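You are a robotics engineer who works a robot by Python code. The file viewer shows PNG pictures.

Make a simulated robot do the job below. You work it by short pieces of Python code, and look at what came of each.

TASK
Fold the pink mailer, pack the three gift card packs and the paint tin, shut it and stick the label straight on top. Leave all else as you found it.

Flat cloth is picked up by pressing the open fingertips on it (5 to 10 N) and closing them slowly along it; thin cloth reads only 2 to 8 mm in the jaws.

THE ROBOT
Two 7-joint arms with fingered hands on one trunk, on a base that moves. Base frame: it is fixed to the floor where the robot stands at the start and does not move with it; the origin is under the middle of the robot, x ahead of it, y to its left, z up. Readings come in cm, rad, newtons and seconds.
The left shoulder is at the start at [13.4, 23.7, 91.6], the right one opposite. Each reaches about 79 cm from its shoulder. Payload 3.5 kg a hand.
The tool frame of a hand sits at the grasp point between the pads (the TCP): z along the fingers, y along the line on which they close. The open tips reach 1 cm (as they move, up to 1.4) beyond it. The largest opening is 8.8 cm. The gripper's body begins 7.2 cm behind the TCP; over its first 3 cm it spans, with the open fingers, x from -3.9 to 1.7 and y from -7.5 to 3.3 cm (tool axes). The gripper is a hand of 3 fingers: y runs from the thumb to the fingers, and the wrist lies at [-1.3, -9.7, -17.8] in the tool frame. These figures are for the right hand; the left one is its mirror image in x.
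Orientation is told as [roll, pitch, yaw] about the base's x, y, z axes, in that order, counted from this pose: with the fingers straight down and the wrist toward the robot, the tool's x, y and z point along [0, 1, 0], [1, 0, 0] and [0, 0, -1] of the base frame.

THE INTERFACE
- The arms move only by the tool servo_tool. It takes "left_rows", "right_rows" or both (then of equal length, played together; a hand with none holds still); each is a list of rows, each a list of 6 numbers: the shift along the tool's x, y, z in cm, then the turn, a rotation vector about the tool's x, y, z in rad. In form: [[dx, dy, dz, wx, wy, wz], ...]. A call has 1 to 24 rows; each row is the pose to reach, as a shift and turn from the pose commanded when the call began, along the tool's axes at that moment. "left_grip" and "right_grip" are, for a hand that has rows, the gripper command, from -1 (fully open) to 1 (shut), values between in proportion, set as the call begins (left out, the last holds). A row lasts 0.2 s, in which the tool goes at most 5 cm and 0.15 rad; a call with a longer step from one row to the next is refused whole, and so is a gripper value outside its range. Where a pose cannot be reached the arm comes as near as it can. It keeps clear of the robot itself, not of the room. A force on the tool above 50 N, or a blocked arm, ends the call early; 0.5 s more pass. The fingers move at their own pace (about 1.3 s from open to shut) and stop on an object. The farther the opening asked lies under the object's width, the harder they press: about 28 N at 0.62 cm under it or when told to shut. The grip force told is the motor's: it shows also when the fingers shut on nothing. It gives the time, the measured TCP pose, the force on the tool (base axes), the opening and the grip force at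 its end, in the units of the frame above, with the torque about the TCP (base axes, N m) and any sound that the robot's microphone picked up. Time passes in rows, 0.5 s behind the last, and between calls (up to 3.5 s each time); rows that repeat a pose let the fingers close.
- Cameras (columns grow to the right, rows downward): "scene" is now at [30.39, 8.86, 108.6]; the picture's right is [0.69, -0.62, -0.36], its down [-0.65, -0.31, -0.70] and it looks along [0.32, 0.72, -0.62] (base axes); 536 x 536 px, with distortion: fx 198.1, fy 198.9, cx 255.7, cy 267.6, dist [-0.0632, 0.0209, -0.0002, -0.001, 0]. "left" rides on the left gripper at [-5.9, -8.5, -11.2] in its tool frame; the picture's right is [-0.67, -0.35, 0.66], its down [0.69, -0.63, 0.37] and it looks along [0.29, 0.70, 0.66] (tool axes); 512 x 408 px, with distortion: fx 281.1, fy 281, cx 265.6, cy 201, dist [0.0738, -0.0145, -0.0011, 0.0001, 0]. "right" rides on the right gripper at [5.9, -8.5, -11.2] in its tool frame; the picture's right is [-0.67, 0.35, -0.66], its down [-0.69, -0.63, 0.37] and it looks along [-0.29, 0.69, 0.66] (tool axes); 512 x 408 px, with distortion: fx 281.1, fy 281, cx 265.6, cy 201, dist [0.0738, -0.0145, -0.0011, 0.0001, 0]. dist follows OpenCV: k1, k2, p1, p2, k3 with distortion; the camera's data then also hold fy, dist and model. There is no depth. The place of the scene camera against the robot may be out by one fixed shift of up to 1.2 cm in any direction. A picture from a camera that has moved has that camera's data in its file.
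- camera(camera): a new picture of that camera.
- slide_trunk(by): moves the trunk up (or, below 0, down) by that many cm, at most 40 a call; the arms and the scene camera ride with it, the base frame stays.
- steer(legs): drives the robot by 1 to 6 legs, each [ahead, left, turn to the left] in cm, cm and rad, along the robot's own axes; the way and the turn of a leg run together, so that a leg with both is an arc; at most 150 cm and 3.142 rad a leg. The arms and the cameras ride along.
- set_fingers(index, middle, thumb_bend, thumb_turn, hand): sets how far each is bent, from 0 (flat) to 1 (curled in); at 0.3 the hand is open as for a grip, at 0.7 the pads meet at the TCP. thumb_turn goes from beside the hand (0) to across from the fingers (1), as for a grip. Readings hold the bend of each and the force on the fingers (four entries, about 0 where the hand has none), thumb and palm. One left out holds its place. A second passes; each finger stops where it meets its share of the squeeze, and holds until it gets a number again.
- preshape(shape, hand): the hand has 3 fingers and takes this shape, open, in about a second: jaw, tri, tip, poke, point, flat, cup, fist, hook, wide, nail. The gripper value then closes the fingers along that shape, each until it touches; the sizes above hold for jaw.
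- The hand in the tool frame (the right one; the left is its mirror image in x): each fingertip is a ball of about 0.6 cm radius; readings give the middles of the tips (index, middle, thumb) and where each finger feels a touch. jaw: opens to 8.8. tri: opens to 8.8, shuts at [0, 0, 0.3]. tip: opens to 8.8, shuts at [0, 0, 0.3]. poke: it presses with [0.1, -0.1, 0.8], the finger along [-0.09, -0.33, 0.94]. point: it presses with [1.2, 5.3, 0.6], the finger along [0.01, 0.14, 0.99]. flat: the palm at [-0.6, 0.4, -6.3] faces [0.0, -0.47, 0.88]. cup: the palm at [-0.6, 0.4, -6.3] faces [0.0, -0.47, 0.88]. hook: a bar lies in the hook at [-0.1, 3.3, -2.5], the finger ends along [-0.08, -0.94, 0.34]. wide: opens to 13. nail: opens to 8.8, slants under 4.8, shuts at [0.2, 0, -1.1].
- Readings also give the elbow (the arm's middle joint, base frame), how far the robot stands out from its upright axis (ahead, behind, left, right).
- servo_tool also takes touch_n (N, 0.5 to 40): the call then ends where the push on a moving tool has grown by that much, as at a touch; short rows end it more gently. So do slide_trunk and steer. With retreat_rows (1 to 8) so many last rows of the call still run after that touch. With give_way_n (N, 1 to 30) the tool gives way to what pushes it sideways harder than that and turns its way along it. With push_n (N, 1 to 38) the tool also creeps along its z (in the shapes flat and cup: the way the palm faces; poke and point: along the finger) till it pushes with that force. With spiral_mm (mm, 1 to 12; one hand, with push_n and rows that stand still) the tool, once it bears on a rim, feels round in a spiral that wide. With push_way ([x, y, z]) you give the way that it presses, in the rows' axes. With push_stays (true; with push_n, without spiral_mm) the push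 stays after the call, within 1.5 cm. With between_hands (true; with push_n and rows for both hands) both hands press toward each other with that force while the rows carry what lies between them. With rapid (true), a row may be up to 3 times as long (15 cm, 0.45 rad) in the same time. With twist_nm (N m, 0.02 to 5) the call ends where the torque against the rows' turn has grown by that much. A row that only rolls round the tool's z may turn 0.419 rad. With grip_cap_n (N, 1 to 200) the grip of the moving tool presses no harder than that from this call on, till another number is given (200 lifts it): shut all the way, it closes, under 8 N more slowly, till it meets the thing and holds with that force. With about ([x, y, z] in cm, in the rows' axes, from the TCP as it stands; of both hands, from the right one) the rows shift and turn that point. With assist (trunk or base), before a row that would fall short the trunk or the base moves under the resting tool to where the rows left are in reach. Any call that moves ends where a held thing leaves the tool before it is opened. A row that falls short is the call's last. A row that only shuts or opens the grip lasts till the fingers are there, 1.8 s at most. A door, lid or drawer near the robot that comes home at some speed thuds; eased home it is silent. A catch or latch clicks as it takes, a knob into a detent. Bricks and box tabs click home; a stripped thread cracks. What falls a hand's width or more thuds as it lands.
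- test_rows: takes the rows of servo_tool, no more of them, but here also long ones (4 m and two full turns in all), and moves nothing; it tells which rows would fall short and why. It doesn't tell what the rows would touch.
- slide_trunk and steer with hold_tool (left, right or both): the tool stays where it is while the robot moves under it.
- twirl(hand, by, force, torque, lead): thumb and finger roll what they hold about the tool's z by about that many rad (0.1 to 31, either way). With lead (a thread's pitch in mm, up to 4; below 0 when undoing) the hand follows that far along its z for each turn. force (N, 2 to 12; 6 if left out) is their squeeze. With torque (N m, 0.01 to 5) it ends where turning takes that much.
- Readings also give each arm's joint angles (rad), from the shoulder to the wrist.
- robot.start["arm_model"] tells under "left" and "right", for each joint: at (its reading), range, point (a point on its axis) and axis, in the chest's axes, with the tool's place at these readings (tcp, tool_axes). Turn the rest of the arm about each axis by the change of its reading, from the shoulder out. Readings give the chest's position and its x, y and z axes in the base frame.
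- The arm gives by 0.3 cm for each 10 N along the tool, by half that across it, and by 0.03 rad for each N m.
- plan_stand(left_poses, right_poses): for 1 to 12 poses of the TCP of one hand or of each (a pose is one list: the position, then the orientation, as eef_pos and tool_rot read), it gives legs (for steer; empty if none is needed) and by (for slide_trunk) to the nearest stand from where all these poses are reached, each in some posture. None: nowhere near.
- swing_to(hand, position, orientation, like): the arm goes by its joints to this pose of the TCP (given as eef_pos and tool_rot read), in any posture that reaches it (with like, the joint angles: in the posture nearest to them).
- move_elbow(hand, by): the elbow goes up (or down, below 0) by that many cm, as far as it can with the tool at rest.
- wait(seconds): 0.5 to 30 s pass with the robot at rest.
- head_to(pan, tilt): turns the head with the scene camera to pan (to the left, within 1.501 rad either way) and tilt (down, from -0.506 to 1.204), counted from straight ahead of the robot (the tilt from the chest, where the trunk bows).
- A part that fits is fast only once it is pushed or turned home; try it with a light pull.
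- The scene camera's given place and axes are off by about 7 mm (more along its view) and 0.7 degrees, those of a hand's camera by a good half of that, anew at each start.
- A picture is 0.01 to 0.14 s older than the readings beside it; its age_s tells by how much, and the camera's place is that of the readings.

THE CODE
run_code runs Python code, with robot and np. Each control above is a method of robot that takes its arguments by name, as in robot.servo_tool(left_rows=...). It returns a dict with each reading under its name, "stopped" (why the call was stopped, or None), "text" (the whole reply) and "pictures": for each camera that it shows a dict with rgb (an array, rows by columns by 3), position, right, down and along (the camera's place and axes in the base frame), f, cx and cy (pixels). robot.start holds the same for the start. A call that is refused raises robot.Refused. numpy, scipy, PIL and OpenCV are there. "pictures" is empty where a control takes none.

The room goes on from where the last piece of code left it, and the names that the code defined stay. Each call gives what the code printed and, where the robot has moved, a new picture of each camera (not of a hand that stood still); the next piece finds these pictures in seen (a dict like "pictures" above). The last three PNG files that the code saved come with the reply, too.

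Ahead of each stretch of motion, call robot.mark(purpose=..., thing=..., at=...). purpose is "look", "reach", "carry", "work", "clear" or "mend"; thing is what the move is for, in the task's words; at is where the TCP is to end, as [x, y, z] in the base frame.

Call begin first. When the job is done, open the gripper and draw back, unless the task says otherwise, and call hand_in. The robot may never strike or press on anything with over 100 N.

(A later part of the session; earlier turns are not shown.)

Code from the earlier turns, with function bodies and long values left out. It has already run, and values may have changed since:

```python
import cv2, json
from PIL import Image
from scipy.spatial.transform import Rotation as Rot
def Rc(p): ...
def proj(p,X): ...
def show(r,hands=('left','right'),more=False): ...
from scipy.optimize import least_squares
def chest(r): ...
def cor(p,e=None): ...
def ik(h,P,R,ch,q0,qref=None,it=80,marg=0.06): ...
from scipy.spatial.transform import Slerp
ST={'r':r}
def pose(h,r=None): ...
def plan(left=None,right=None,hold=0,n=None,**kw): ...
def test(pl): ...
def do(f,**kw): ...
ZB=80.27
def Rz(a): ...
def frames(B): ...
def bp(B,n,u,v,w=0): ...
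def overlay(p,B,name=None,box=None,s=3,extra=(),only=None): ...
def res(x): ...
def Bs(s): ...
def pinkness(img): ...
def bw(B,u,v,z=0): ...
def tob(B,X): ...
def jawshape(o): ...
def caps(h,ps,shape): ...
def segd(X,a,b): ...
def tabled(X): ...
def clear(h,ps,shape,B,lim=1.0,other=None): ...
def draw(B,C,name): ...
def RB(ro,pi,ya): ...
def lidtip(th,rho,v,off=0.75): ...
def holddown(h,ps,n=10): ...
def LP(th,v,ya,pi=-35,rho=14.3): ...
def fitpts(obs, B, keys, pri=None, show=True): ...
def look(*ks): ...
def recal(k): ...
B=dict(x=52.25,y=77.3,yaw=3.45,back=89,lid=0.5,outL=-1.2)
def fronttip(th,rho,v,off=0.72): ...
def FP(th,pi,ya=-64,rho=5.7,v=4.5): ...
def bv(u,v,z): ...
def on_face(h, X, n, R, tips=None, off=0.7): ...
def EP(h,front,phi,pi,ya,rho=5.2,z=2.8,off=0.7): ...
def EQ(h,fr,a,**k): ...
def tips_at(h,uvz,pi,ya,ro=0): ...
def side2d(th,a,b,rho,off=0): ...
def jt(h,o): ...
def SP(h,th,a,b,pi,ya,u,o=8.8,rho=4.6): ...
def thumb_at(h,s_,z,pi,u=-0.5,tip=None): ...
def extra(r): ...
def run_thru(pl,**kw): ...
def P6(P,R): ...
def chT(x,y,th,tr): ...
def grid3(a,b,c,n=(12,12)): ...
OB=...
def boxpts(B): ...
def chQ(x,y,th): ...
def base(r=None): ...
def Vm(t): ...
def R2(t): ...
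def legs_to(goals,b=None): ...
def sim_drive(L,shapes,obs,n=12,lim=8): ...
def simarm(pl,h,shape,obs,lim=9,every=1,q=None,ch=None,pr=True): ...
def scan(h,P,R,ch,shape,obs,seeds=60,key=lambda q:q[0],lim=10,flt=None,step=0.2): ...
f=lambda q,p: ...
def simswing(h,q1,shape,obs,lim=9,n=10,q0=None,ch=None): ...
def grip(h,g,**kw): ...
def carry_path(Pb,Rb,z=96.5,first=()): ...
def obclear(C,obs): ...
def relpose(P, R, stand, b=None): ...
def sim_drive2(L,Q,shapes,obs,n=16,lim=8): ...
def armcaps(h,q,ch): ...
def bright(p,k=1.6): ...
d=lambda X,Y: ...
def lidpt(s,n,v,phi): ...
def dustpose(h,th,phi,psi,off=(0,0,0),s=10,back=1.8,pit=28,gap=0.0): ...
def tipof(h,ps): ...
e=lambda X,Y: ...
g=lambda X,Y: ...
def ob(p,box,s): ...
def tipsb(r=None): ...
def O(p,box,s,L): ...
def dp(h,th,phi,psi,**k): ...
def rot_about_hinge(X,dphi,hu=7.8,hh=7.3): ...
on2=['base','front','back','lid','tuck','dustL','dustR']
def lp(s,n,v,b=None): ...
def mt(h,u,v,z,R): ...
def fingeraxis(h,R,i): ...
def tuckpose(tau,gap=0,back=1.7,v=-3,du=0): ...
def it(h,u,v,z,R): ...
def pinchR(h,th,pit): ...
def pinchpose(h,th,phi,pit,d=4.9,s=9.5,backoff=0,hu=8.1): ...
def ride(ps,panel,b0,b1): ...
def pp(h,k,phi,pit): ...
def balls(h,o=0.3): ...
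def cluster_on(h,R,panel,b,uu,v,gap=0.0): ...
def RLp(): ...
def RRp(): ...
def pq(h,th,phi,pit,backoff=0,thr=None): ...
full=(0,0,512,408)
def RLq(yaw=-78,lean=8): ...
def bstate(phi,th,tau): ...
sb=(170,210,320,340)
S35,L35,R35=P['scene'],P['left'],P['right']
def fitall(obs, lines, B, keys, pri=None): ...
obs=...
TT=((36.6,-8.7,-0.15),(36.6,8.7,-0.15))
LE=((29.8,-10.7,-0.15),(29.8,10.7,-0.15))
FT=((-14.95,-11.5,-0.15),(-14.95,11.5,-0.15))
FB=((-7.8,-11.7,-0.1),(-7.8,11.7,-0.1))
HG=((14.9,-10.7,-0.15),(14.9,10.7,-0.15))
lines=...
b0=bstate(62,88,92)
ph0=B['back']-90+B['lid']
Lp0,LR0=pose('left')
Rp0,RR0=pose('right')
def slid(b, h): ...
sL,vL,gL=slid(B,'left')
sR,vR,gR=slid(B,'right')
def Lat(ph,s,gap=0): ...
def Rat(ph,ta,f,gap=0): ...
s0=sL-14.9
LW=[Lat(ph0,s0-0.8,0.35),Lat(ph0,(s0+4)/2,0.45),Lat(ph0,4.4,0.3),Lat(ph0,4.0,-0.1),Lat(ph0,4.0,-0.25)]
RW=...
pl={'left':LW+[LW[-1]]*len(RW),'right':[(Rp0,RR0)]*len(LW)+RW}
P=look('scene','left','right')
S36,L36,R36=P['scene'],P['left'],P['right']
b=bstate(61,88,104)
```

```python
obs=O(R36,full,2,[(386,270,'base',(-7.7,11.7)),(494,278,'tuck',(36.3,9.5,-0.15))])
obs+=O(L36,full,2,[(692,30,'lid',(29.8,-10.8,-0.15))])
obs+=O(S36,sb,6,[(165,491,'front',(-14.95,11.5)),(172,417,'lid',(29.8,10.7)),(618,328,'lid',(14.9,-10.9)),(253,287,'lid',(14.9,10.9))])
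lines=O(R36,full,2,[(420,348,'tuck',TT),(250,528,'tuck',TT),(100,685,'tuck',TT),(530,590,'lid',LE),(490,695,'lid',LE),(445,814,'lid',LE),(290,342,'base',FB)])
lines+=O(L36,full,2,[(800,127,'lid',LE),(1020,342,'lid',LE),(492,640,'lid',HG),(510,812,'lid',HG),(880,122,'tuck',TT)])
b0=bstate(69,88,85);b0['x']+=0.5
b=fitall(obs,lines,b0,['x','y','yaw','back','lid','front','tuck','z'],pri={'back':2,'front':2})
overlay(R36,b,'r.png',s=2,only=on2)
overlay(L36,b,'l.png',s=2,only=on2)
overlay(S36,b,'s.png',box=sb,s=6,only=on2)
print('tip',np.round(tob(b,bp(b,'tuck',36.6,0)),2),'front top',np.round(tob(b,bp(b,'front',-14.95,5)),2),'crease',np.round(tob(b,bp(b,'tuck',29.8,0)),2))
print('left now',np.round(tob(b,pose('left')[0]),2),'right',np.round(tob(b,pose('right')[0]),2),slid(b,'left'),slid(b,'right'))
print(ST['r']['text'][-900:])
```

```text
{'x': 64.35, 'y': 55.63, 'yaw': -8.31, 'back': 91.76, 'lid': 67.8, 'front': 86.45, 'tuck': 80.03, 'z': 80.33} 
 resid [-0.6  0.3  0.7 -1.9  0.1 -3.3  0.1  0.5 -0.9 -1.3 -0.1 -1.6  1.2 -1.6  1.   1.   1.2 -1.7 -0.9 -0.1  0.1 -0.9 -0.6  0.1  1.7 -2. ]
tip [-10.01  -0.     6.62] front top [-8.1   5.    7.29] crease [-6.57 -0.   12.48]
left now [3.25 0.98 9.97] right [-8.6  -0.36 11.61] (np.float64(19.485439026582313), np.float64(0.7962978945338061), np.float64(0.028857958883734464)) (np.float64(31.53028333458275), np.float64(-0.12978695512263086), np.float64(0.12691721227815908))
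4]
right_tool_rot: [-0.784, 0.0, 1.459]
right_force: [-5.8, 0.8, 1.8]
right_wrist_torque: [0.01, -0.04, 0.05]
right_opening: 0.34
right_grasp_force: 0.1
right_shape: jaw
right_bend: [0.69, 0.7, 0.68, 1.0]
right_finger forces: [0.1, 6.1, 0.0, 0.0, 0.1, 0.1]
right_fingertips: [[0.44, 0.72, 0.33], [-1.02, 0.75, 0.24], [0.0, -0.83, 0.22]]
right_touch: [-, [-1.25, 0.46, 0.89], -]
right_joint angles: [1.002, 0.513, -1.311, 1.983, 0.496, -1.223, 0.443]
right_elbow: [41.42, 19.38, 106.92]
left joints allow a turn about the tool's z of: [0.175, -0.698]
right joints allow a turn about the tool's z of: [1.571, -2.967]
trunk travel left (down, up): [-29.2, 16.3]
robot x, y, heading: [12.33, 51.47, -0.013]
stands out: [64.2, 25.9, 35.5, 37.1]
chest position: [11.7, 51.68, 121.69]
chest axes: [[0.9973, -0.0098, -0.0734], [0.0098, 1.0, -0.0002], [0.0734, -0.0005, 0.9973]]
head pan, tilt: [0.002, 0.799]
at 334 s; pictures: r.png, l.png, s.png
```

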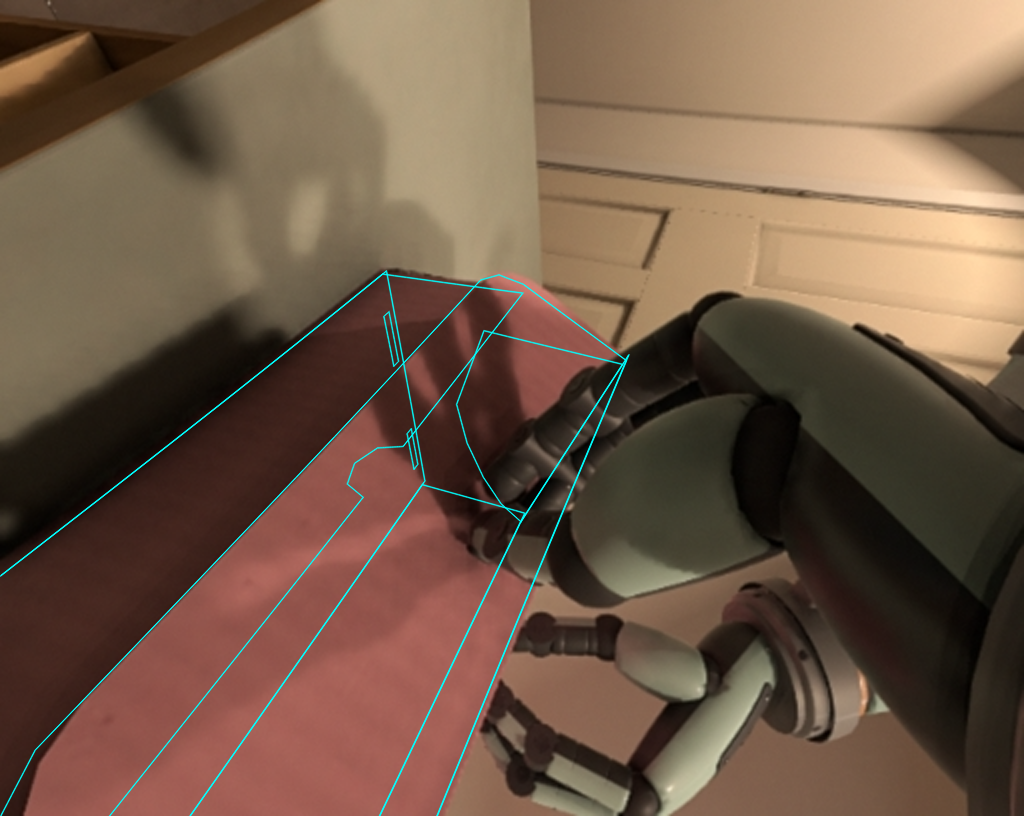

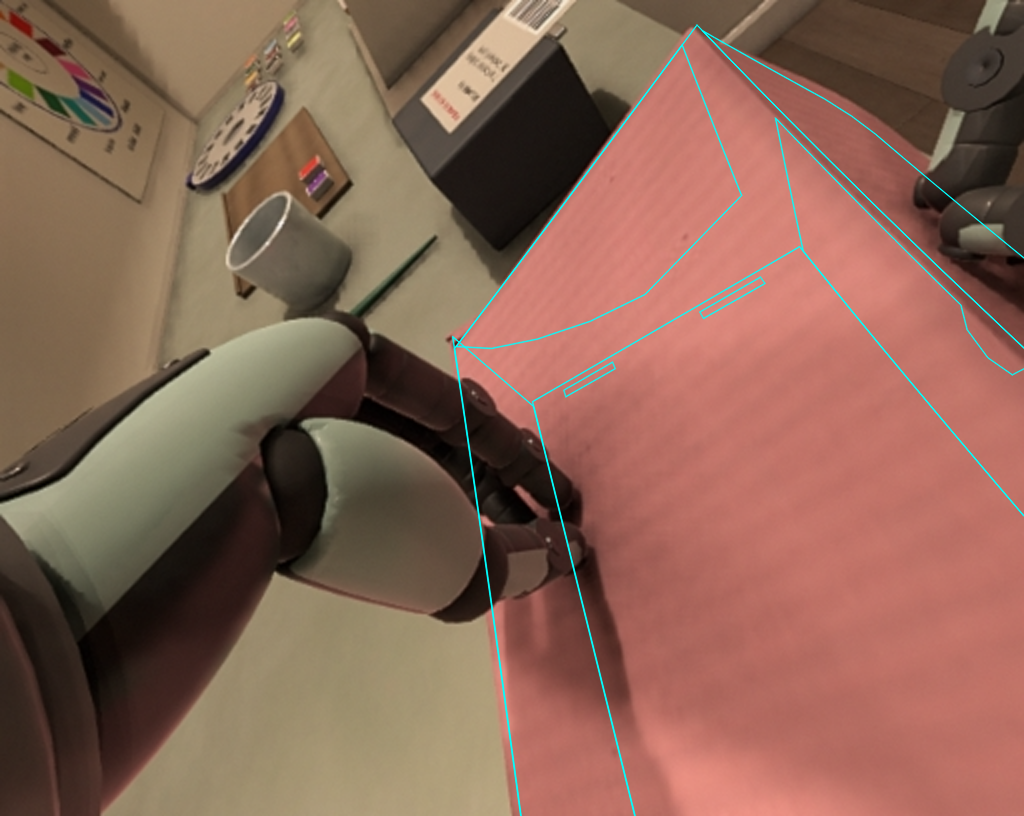

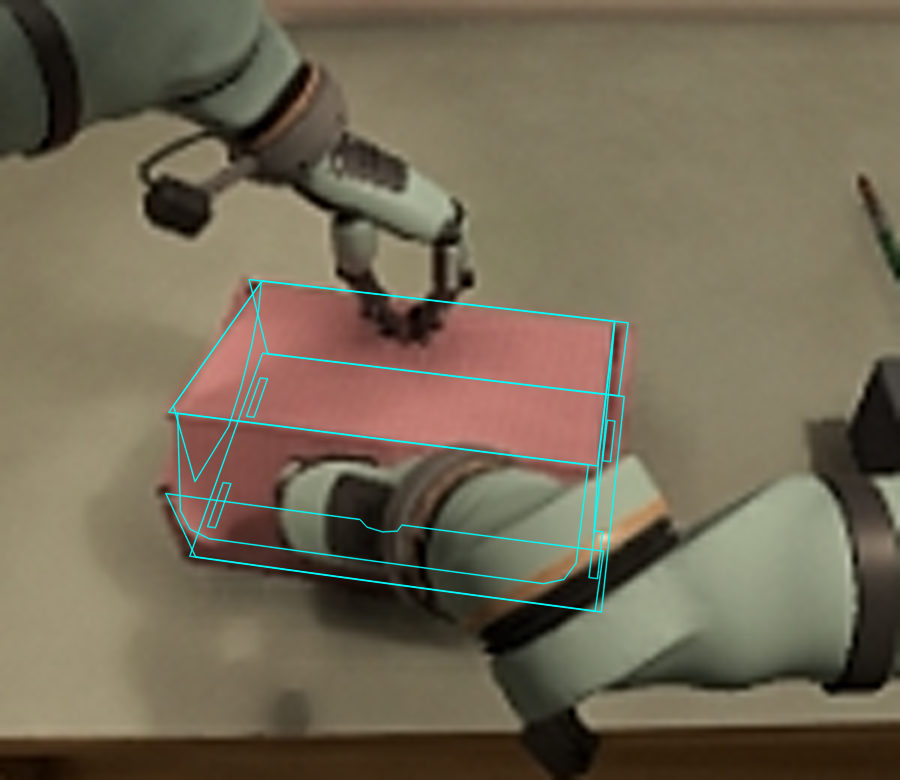

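```python
B.update({k:b[k] for k in b});B['z']=80.2;B['front']=85.6
ph0=B['back']-90+B['lid']
TH=np.array([-0.05,-3.66,0.17]);FG=np.array([-0.18,3.6,0.3])
def two(ph,ta,d=4.5,gt=0.0,gf=0.0,v=0.0,TH=TH,FG=FG):
    b=bstate(ph,88,ta);T=frames(b)
    Rt,tt=T['tuck'];Rl,tl=T['lid']
    X=Rt@np.array([29.8+d,v,-(0.75+gt)])+tt
    D=np.hypot(*(FG-TH)[1:])
    from scipy.optimize import brentq
    f=lambda s: np.linalg.norm(Rl@np.array([s,v,-(0.75+gf)])+tl-X)-D
    s=brentq(f,15,29.9);Y=Rl@np.array([s,v,-(0.75+gf)])+tl
    e=Rz(-B['yaw'])@(Y-X);a=np.arctan2(e[2],e[0])+np.arctan2(FG[2]-TH[2],FG[1]-TH[1])
    y=np.array([np.cos(a),0,np.sin(a)]);z=np.array([np.sin(a),0,-np.cos(a)]);R=Rz(B['yaw'])@np.c_[np.cross(y,z),y,z]
    two.info=(round(s-14.9,1),round(np.degrees(a),1))
    return (X-R@TH,R)
def Lback(gap=0.0,h=4.6):
    return cluster_on('left',LR0,'back',B,7.62+h,0.5,gap)
print('Lback',np.round(tob(B,Lback()[0]),2),clear('left',Lback(),0.4,bstate(58,88,65),1.0))
for ph,ta,gt in ((58,65,0.6),(58,75,0),(58,85,0),(58,95,0),(58,105,0),(63,105,0),(69,105,0)):
    ps=two(ph,ta,gt=gt);bb=bstate(ph,88,ta)
    print(ph,ta,np.round(tob(B,ps[0]),1),two.info,clear('right',ps,6.0,bb,0.7,other=caps('left',Lback(),0.4)))
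Lp0,LR0=pose('left');Rp0,RR0=pose('right')
sL,vL,gL=slid(B,'left')
Lup=Lat(57,4.0)
pre=two(57,65,gt=1.6,gf=1.4)
print('pre',np.round(tob(B,pre[0]),1),'Lup',np.round(tob(B,Lup[0]),1),clear('right',pre,6.0,bstate(57,88,65),1.5,other=caps('left',Lup,0.4)))
sl=Slerp([0,1],Rot.from_matrix(np.array([RR0,pre[1]])))
wR=[(Rp0+bv(B,-2.2,0,1.6),sl(0.03).as_matrix()),(bw(B,-11.5,-0.5,17),sl(0.4).as_matrix()),(bw(B,-8.5,0,18),sl(0.8).as_matrix()),pre]
pl=plan(right=wR,v=2.5,w=0.135,smooth=1)
n=len(pl['right'])
for i,ps in enumerate(pl['right']):
    o=min(6,0.4+1.3*(i+1));print(i,np.round(tob(B,ps[0]),1),clear('right',ps,o,bstate(69.5 if i<6 else 57,88,65),0.8,other=caps('left',Lup,0.4)))
q=simarm(pl,'right',6.0,OB,lim=5,every=3)
test(pl)
```

```text
Lback [8.53 0.68 4.95] [('idx1', 'back', 0.8), ('idx1', 'lid', 0.8), ('idx2', 'back', 0.0), ('idx2', 'lid', 0.8), ('thumb1', 'back', 0.2), ('thumb1', 'lid', 0.2), ('thumb2', 'back', 0.1), ('thumb2', 'lid', 0.3)]
58 65 [-6.1  0.1 14.3] (12.1, np.float64(4.9)) [('idx2', 'lid', 0.1), ('mid2', 'lid', 0.1), ('thumb2', 'tuck', 0.6)]
58 75 [-5.5  0.1 13.5] (11.4, np.float64(11.5)) [('idx2', 'lid', 0.1), ('mid2', 'lid', 0.1), ('thumb2', 'tuck', 0.0)]
58 85 [-5.   0.  13.1] (10.9, np.float64(14.4)) [('idx2', 'lid', 0.1), ('mid2', 'lid', 0.1), ('thumb2', 'tuck', -0.0)]
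58 95 [-4.5  0.1 12.7] (10.3, np.float64(15.9)) [('idx2', 'lid', 0.1), ('mid2', 'lid', 0.1), ('thumb2', 'tuck', -0.0)]
58 105 [-3.8  0.1 12.2] (9.5, np.float64(15.8)) [('idx2', 'lid', 0.1), ('mid2', 'lid', 0.1), ('thumb2', 'tuck', -0.0)]
63 105 [-4.2  0.1 11.3] (9.5, np.float64(20.8)) [('idx2', 'lid', 0.1), ('mid2', 'lid', 0.1), ('thumb2', 'tuck', -0.0)]
69 105 [-4.5  0.1 10. ] (9.5, np.float64(26.8)) [('idx2', 'lid', 0.1), ('mid2', 'lid', 0.1), ('thumb2', 'tuck', -0.0)]
pre [-6.7  0.  16.1] Lup [ 4.5  1.  10.7] [('mid2', 'lid', 1.5)]
Traceback (most recent call last):
  File "code193", line 28, in <module>
    wR=[(Rp0+bv(B,-2.2,0,1.6),sl(0.03).as_matrix()),(bw(B,-11.5,-0.5,17),sl(0.4).as_matrix()),(bw(B,-8.5,0,18),sl(0.8).as_matrix()),pre]
             ~~^^^^^^^^^^^^^^
TypeError: bv() takes 3 positional arguments but 4 were given
at 334 s; pictures: none, as the robot has not moved
```

```python
def bvv(u,v,h): return Rz(B['yaw'])@np.array([u,v,h],float)
for yaw,lean,hh,v in ((-78,8,4.8,0.5),(-78,5,5.6,0.5),(-70,8,5.9,1.5),(-65,8,6.2,2)):
    R=RLq(yaw,lean);ps=cluster_on('left',R,'back',B,7.62+hh,v,0)
    t=robot.test_rows(left_rows=[list(map(float,np.r_[pose('left')[1].T@(ps[0]-pose('left')[0]),Rot.from_matrix(pose('left')[1].T@R).as_rotvec()]))])
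    print(yaw,lean,hh,np.round(ps[0],1),clear('left',ps,0.4,bstate(58,88,65),0.5),t['text'][:260])
wR=[(Rp0+bvv(-2.2,0,1.6),sl(0.03).as_matrix()),(bw(B,-11.5,-0.5,17),sl(0.4).as_matrix()),(bw(B,-8.5,0,18),sl(0.8).as_matrix()),pre]
pl=plan(right=wR,v=2.5,w=0.135,smooth=1)
n=len(pl['right'])
for i,ps in enumerate(pl['right']):
    o=min(6,0.4+1.3*(i+1));print(i,np.round(tob(B,ps[0]),1),clear('right',ps,o,bstate(69.5 if i<6 else 57,88,65),0.8,other=caps('left',Lup,0.4)))
q=simarm(pl,'right',6.0,OB,lim=5,every=3)
test(pl)
```

```text
-78 8 4.8 [72.9 55.1 85.4] [('idx2', 'back', 0.1), ('thumb1', 'back', 0.4), ('thumb1', 'lid', 0.4), ('thumb2', 'back', 0.1), ('thumb2', 'lid', 0.3)] left hand would fall short: row 1 (row 1: the arm is stretched; short by 3.7 cm and 0.0 rad; the last pose is in reach with the trunk moved by -15.0 cm; with assist the robot looks for a place from which the rows are in reach)
left fingertips at the last pose,
-78 5 5.6 [72.9 55.1 86.1] [('idx2', 'back', 0.1), ('idx2', 'lid', 0.4), ('thumb2', 'back', 0.1), ('thumb2', 'lid', 0.2)] left hand would fall short: row 1 (row 1: the arm is stretched; short by 2.7 cm and 0.017 rad; the last pose is in reach with the trunk moved by -15.0 cm; with assist the robot looks for a place from which the rows are in reach)
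left fingertips at the last pos
-70 8 5.9 [73.  56.  86.5] [('idx2', 'back', 0.1), ('thumb2', 'back', -0.0), ('thumb2', 'lid', -0.0)] left hand would fall short: row 1 (row 1: the arm is stretched; short by 2.1 cm and 0.035 rad; the last pose is in reach with the trunk moved by -15.0 cm; with assist the robot looks for a place from which the rows are in reach)
left fingertips at the last pos
-65 8 6.2 [73.1 56.5 86.8] [('idx2', 'back', 0.3), ('thumb2', 'back', -0.1), ('thumb2', 'lid', -0.0)] left hand would fall short: row 1 (row 1: the arm is stretched; short by 1.2 cm and 0.035 rad; the last pose is in reach with the trunk moved by -10.0 cm; with assist the robot looks for a place from which the rows are in reach)
left fingertips at the last pos
0 [-9.6 -0.4 12.5] []
1 [-10.6  -0.4  13.5] []
2 [-11.   -0.4  14.3] []
3 [-11.1  -0.4  15.1] []
4 [-11.3  -0.5  15.8] []
5 [-11.3  -0.5  16.5] []
6 [-11.2  -0.4  17. ] []
7 [-10.7  -0.4  17.3] []
8 [-10.1  -0.3  17.5] []
9 [-9.6 -0.2 17.6] []
10 [-9.  -0.1 17.8] []
11 [-8.4 -0.  17.7] []
12 [-7.7  0.  17.2] []
13 [-7.1  0.  16.5] []
14 [-6.7  0.  16.1] []
0 [54.8 56.7 92.7] err 0.0 q [ 0.99  0.5  -1.3   2.01  0.51 -1.29  0.48] elb [ 41.  20. 106.] {}
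3 [53.3 56.8 95.3] err 0.0 q [ 0.87  0.39 -1.17  2.08  0.5  -1.61  0.76] elb [ 39.  22. 102.] {}
6 [53.3 56.8 97.2] err 0.0 q [ 0.74  0.22 -1.03  2.07  0.45 -1.89  1.02] elb [36. 26. 99.] {}
9 [54.9 56.8 97.8] err 0.0 q [ 0.66  0.04 -0.91  1.97  0.36 -2.04  1.24] elb [34. 30. 97.] {}
12 [56.7 56.8 97.4] err 0.0 q [ 0.61 -0.11 -0.78  1.83  0.24 -2.11  1.46] elb [32. 35. 97.] {}
14 [57.8 56.6 96.3] err 0.0 q [ 0.59 -0.18 -0.72  1.75  0.18 -2.11  1.59] elb [31. 36. 97.] {}
15 rows: every row is in reach
right fingertips at the last pose, as now bent (base frame): [[58.9, 56.9, 96.0], [58.6, 55.5, 96.0], [57.3, 56.6, 95.7]]
at 334 s; pictures: scene
```

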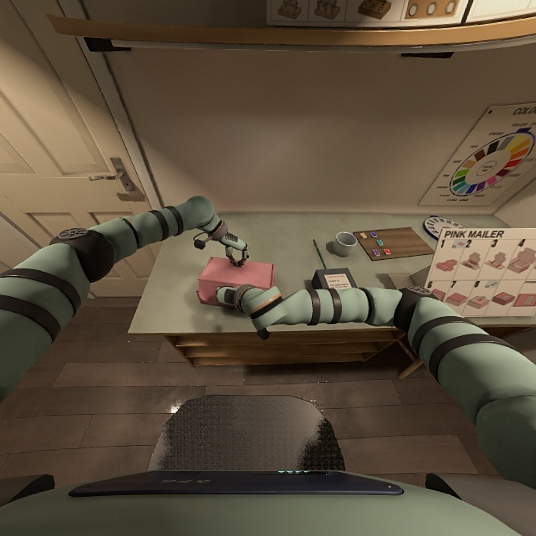

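```python
def two(ph,ta,d=4.5,gt=0.0,gf=0.0,v=0.0,yaw=0.0,TH=TH,FG=FG):
    from scipy.optimize import brentq
    b=bstate(ph,88,ta);T=frames(b)
    Rt,tt=T['tuck'];Rl,tl=T['lid']
    X=Rt@np.array([29.8+d,v,-(0.75+gt)])+tt
    def Rof(a):
        y=np.array([np.cos(a),0,np.sin(a)]);z=np.array([np.sin(a),0,-np.cos(a)])
        return Rz(B['yaw']+yaw)@np.c_[np.cross(y,z),y,z]
    def f(a):
        R=Rof(a);return min(-(Rl.T@(X+R@(FG+np.array([dx,0,0])-TH)-tl))[2] for dx in (-0.66,0.66))-0.75-gf
    a=brentq(f,-0.7,1.2);R=Rof(a)
    two.info=(round(float((Rl.T@(X+R@(FG-TH)-tl))[0]-14.9),1),round(float(np.degrees(a)),1))
    return (X-R@TH,R)
ch0=chest(ST['r'])
Lb=cluster_on('left',RLq(-78,8),'back',B,7.62+5.2,0.5,0)
for dx,dy,dz in ((6,0,0),(8,0,0),(4,0,-7),(6,3,-5),(7,3,0)):
    ch=(ch0[0]+np.array([dx,dy,dz]),ch0[1])
    q,ep,er,p=ik('left',Lb[0],Lb[1],ch,ST['r']['left_joint angles'])
    print((dx,dy,dz),'L',np.round(q,2),round(ep,1))
    for yaw in (0,22):
        q=np.array(ST['r']['right_joint angles'])
        for st in ((57,65,4.5,1.6,1.4),(58,105),(69,105)):
            ps=two(*st,yaw=yaw);q,ep,er,p=ik('right',ps[0],ps[1],ch,q)
            print('    R yaw',yaw,st[:2],np.round(q,2),round(ep,1),'elb',np.round(p[3]),two.info)
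```

```text
(6, 0, 0) L [ 1.28  0.4  -1.37  0.74  2.46 -1.2  -0.82] 0.0
    R yaw 0 (57, 65) [ 0.41 -0.23 -0.83  1.91  0.08 -2.2   1.58] 0.0 elb [32. 37. 95.] (13.9, 14.2)
    R yaw 0 (58, 105) [ 0.46 -0.12 -0.84  1.8   0.07 -2.04  1.63] 0.0 elb [34. 34. 95.] (9.5, 15.8)
    R yaw 0 (69, 105) [ 0.45 -0.02 -1.02  1.77 -0.13 -1.93  1.78] 0.0 elb [34. 32. 94.] (9.5, 26.8)
    R yaw 22 (57, 65) [ 0.51  0.02 -0.9   2.06  0.28 -1.95  1.38] 0.0 elb [36. 30. 95.] (14.7, 18.7)
    R yaw 22 (58, 105) [ 0.55  0.12 -0.94  1.94  0.22 -1.73  1.42] 0.0 elb [37. 28. 95.] (10.3, 20.2)
    R yaw 22 (69, 105) [ 0.51  0.2  -1.09  1.92 -0.07 -1.56  1.55] 0.0 elb [36. 25. 95.] (10.1, 29.6)
(8, 0, 0) L [ 1.27  0.49 -1.41  0.94  2.4  -1.11 -0.75] 0.0
    R yaw 0 (57, 65) [ 0.36 -0.24 -0.88  1.96  0.05 -2.23  1.59] 0.0 elb [32. 37. 94.] (13.9, 14.2)
    R yaw 0 (58, 105) [ 0.41 -0.13 -0.88  1.85  0.05 -2.07  1.64] 0.0 elb [34. 34. 94.] (9.5, 15.8)
    R yaw 0 (69, 105) [ 0.41 -0.02 -1.06  1.81 -0.15 -1.97  1.79] 0.0 elb [34. 32. 93.] (9.5, 26.8)
    R yaw 22 (57, 65) [ 0.46  0.01 -0.94  2.1   0.25 -1.99  1.39] 0.0 elb [36. 31. 94.] (14.7, 18.7)
    R yaw 22 (58, 105) [ 0.51  0.12 -0.97  1.99  0.2  -1.78  1.44] 0.0 elb [38. 28. 95.] (10.3, 20.2)
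    R yaw 22 (69, 105) [ 0.48  0.21 -1.13  1.96 -0.08 -1.6   1.57] 0.0 elb [37. 25. 94.] (10.1, 29.6)
(4, 0, -7) L [ 1.4   0.44 -1.36  0.75  2.53 -1.32 -0.72] 0.0
    R yaw 0 (57, 65) [ 0.59 -0.32 -0.69  1.93  0.24 -2.42  1.58] 0.0 elb [34. 40. 91.] (13.9, 14.2)
    R yaw 0 (58, 105) [ 0.62 -0.18 -0.73  1.84  0.24 -2.24  1.62] 0.0 elb [35. 37. 90.] (9.5, 15.8)
    R yaw 0 (69, 105) [ 0.59 -0.05 -0.94  1.85  0.06 -2.12  1.75] 0.0 elb [35. 33. 89.] (9.5, 26.8)
    R yaw 22 (57, 65) [ 0.68 -0.05 -0.77  2.08  0.51 -2.19  1.43] 0.0 elb [38. 33. 91.] (14.7, 18.7)
    R yaw 22 (58, 105) [ 0.7   0.09 -0.83  1.99  0.45 -1.95  1.45] 0.0 elb [39. 29. 91.] (10.3, 20.2)
    R yaw 22 (69, 105) [ 0.66  0.2  -1.01  2.01  0.18 -1.75  1.54] 0.0 elb [38. 26. 90.] (10.1, 29.6)
(6, 3, -5) L [ 1.38  0.42 -1.39  0.84  2.46 -1.21 -0.68] 0.0
    R yaw 0 (57, 65) [ 0.46 -0.24 -0.74  2.06  0.22 -2.41  1.55] 0.0 elb [33. 41. 90.] (13.9, 14.2)
    R yaw 0 (58, 105) [ 0.5  -0.1  -0.77  1.97  0.22 -2.23  1.6 ] 0.0 elb [35. 37. 90.] (9.5, 15.8)
    R yaw 0 (69, 105) [ 0.49  0.04 -0.97  1.97  0.02 -2.1   1.74] 0.0 elb [35. 33. 89.] (9.5, 26.8)
    R yaw 22 (57, 65) [ 0.56  0.03 -0.8   2.2   0.49 -2.17  1.41] 0.0 elb [37. 33. 91.] (14.7, 18.7)
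    R yaw 22 (58, 105) [ 0.6   0.18 -0.86  2.11  0.41 -1.92  1.43] 0.0 elb [39. 29. 91.] (10.3, 20.2)
    R yaw 22 (69, 105) [ 0.56  0.29 -1.03  2.11  0.11 -1.71  1.53] 0.0 elb [38. 26. 91.] (10.1, 29.6)
(7, 3, 0) L [ 1.3   0.36 -1.4   0.77  2.42 -1.15 -0.77] 0.0
    R yaw 0 (57, 65) [ 0.36 -0.16 -0.83  2.04  0.11 -2.23  1.55] 0.0 elb [32. 38. 94.] (13.9, 14.2)
    R yaw 0 (58, 105) [ 0.41 -0.05 -0.84  1.92  0.1  -2.06  1.61] 0.0 elb [34. 35. 94.] (9.5, 15.8)
    R yaw 0 (69, 105) [ 0.4   0.06 -1.03  1.89 -0.12 -1.94  1.76] 0.0 elb [33. 32. 93.] (9.5, 26.8)
    R yaw 22 (57, 65) [ 0.46  0.1  -0.89  2.17  0.32 -1.97  1.37] 0.0 elb [36. 31. 94.] (14.7, 18.7)
    R yaw 22 (58, 105) [ 0.5   0.21 -0.93  2.05  0.24 -1.74  1.41] 0.0 elb [37. 28. 95.] (10.3, 20.2)
    R yaw 22 (69, 105) [ 0.46  0.29 -1.08  2.02 -0.07 -1.55  1.53] 0.0 elb [36. 25. 95.] (10.1, 29.6)
at 334 s; pictures: none, as the robot has not moved
```

```python
pre=two(57,65,gt=1.5,gf=1.3,yaw=15,d=4.8)
print(np.round(tob(B,pre[0]),1),two.info)
sl=Slerp([0,1],Rot.from_matrix(np.array([RR0,pre[1]])))
wR=[(Rp0+bvv(-2.2,0,1.6),sl(0.03).as_matrix()),(bw(B,-11.3,-0.3,16.6),sl(0.4).as_matrix()),(bw(B,-9,0.3,17.6),sl(0.8).as_matrix()),pre]
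pl=plan(right=wR,v=2.5,w=0.135,smooth=1)
n=len(pl['right'])
phs=np.interp(np.arange(n),[0,4,9,n],[ph0,ph0,57,57])
pl['left']=[Lat(p,sL-14.9) for p in phs]
for i,ps in enumerate(pl['right']):
    o=min(6,0.4+1.3*(i+1));c=clear('right',ps,o,bstate(phs[i],88,65),0.8,other=caps('left',pl['left'][i],0.4))
    if c: print(i,c)
robot.mark(purpose='mend',thing='mailer lid and tuck flap',at=[float(x) for x in pre[0]])
r=run_thru(pl,right_grip=-0.36)
tipsb()
P=look('scene','left','right')
S37,L37,R37=P['scene'],P['left'],P['right']
b=bstate(57,88,65)
overlay(R37,b,'r.png',s=2,only=on2)
overlay(L37,b,'l.png',s=2,only=on2)
overlay(S37,b,'s.png',box=sb,s=6,only=on2)
```

```text
[-7.1  0.9 16.1] (14.6, 19.1)
t 337.3 stopped None
right pos [57.68, 57.28, 96.13] rot [-0.002, -0.332, 0.117] F [1.0, -0.1, 0.3] open 5.98 gf 0.1 ff [0.0, 0.1, 0.0, 0.0, 0.1, 0.0]
   q [0.606, 0.005, -0.82, 1.883, 0.257, -1.895, 1.435] elbow [32.5, 31.23, 96.32] tips [[0.48, 3.56, 0.4], [-0.85, 3.59, 0.24], [-0.06, -3.74, 0.2]] T [0.01, -0.01, 0.0]
left pos [68.54, 56.0, 91.03] rot [-0.136, 0.024, -1.497] F [0.4, -0.5, 0.3] open 0.33 gf 0.0 ff [0.0, 0.0, 0.0, 0.0, 0.0, 0.0]
   q [1.363, 0.487, -1.365, 0.834, 2.489, -1.258, -0.717] elbow [46.87, 79.35, 116.31] tips [[-0.48, 0.65, 0.29], [0.92, 0.64, 0.3], [0.03, -0.78, 0.31]] T [0.02, -0.02, -0.01]
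  | left joints allow a turn about the tool's z of: [0.175, -2.793] | right joints allow a turn about the tool's z of: [0.175, -5.585]
left index [ 3.73  0.23 10.59] touch []
right index [-3.59  2.04 16.71] touch []
at 337 s; pictures: scene, right, left, r.png, l.png, s.png
```

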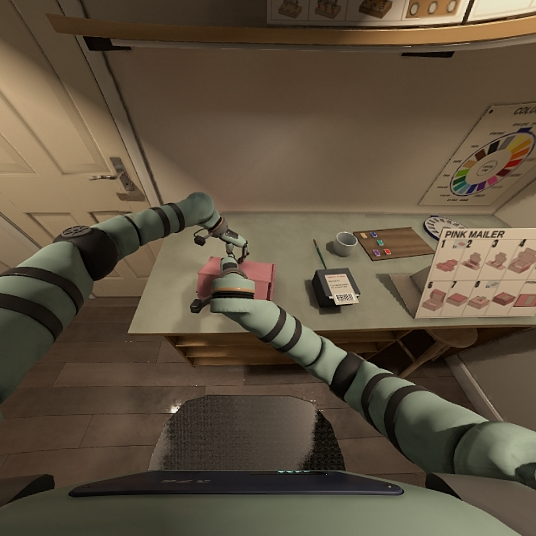

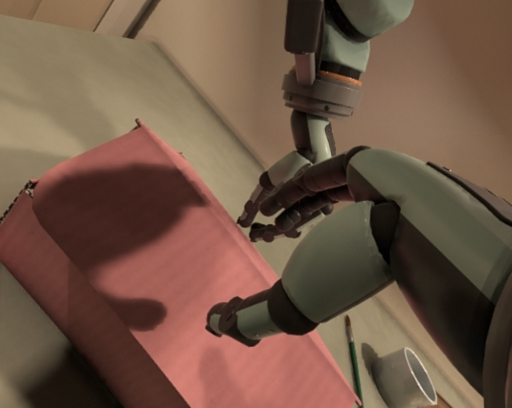

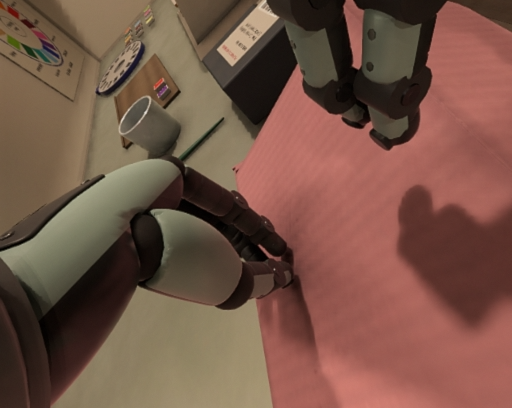

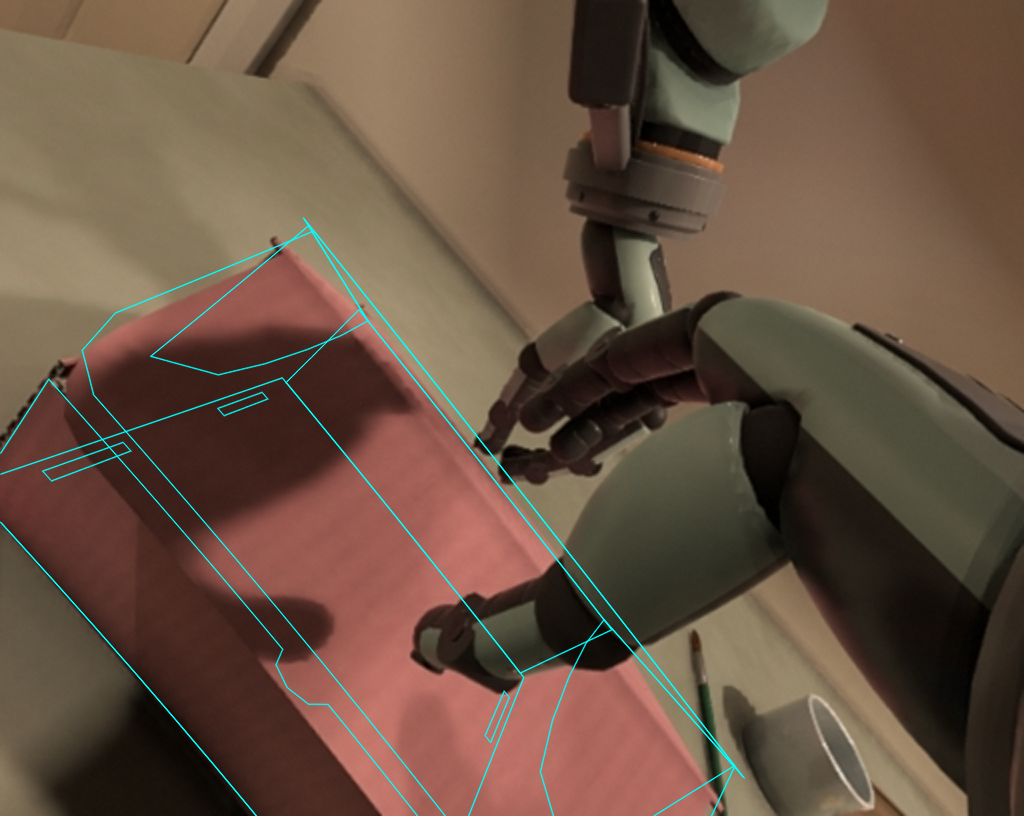

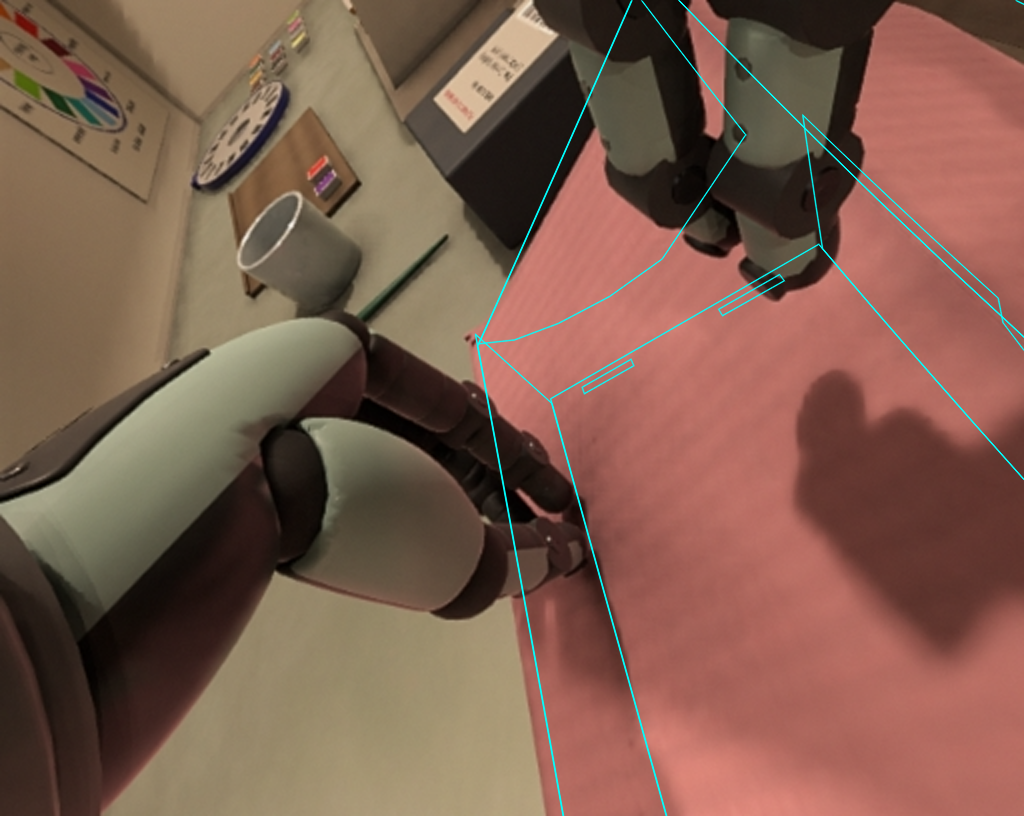

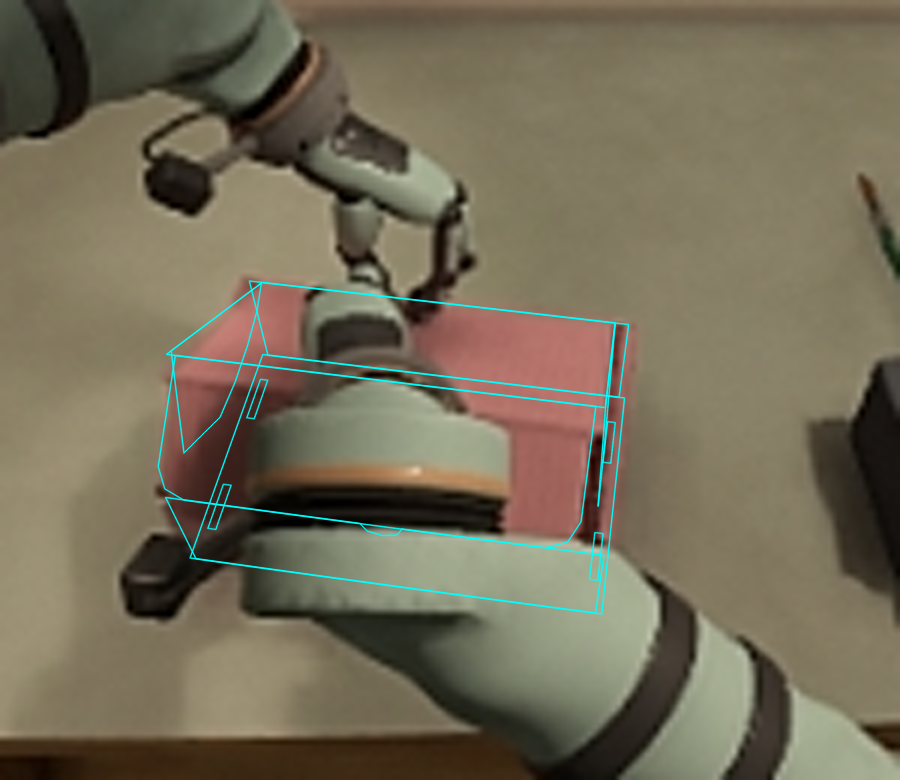

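```python
robot.mark(purpose='mend',thing='back wall of the mailer',at=[float(x) for x in pose('left')[0]+np.array([6.5,0,0])])
r=do('steer',legs=[[6.5,0,0]],hold_tool='right');show(r,more=True);print(base())
P=look('scene','left','right')
S38,L38,R38=P['scene'],P['left'],P['right']
b=bstate(61,88,65)
overlay(R38,b,'r.png',s=2,only=on2)
overlay(L38,b,'l.png',s=2,only=on2)
sb=(170,230,320,360)
overlay(S38,b,'s.png',box=sb,s=6,only=on2)
```

```text
t 339.6 stopped None
left pos [74.8, 55.98, 91.09] rot [-0.136, 0.024, -1.496] F [-0.9, 0.1, 0.6] open 0.33 gf 0.1 ff [0.0, 0.0, 0.0, 0.1, 0.1, 0.0]
   q [1.365, 0.489, -1.365, 0.836, 2.491, -1.26, -0.716] elbow [53.04, 79.2, 116.02] tips [[-0.48, 0.65, 0.29], [0.92, 0.64, 0.3], [0.03, -0.78, 0.31]] T [0.0, 0.0, 0.02]
right pos [57.47, 57.5, 96.11] rot [-0.005, -0.332, 0.121] F [0.4, 0.3, -0.1] open 5.98 gf 0.1 ff [0.1, 0.1, 0.0, 0.0, 0.0, 0.1]
   q [0.456, -0.037, -0.93, 2.051, 0.178, -2.035, 1.468] elbow [34.2, 32.14, 94.12] tips [[0.48, 3.56, 0.4], [-0.85, 3.59, 0.24], [-0.06, -3.74, 0.2]] T [0.03, 0.01, 0.0]
[18.69  51.32  -0.009]
at 340 s; pictures: scene, left, r.png, l.png, s.png
```

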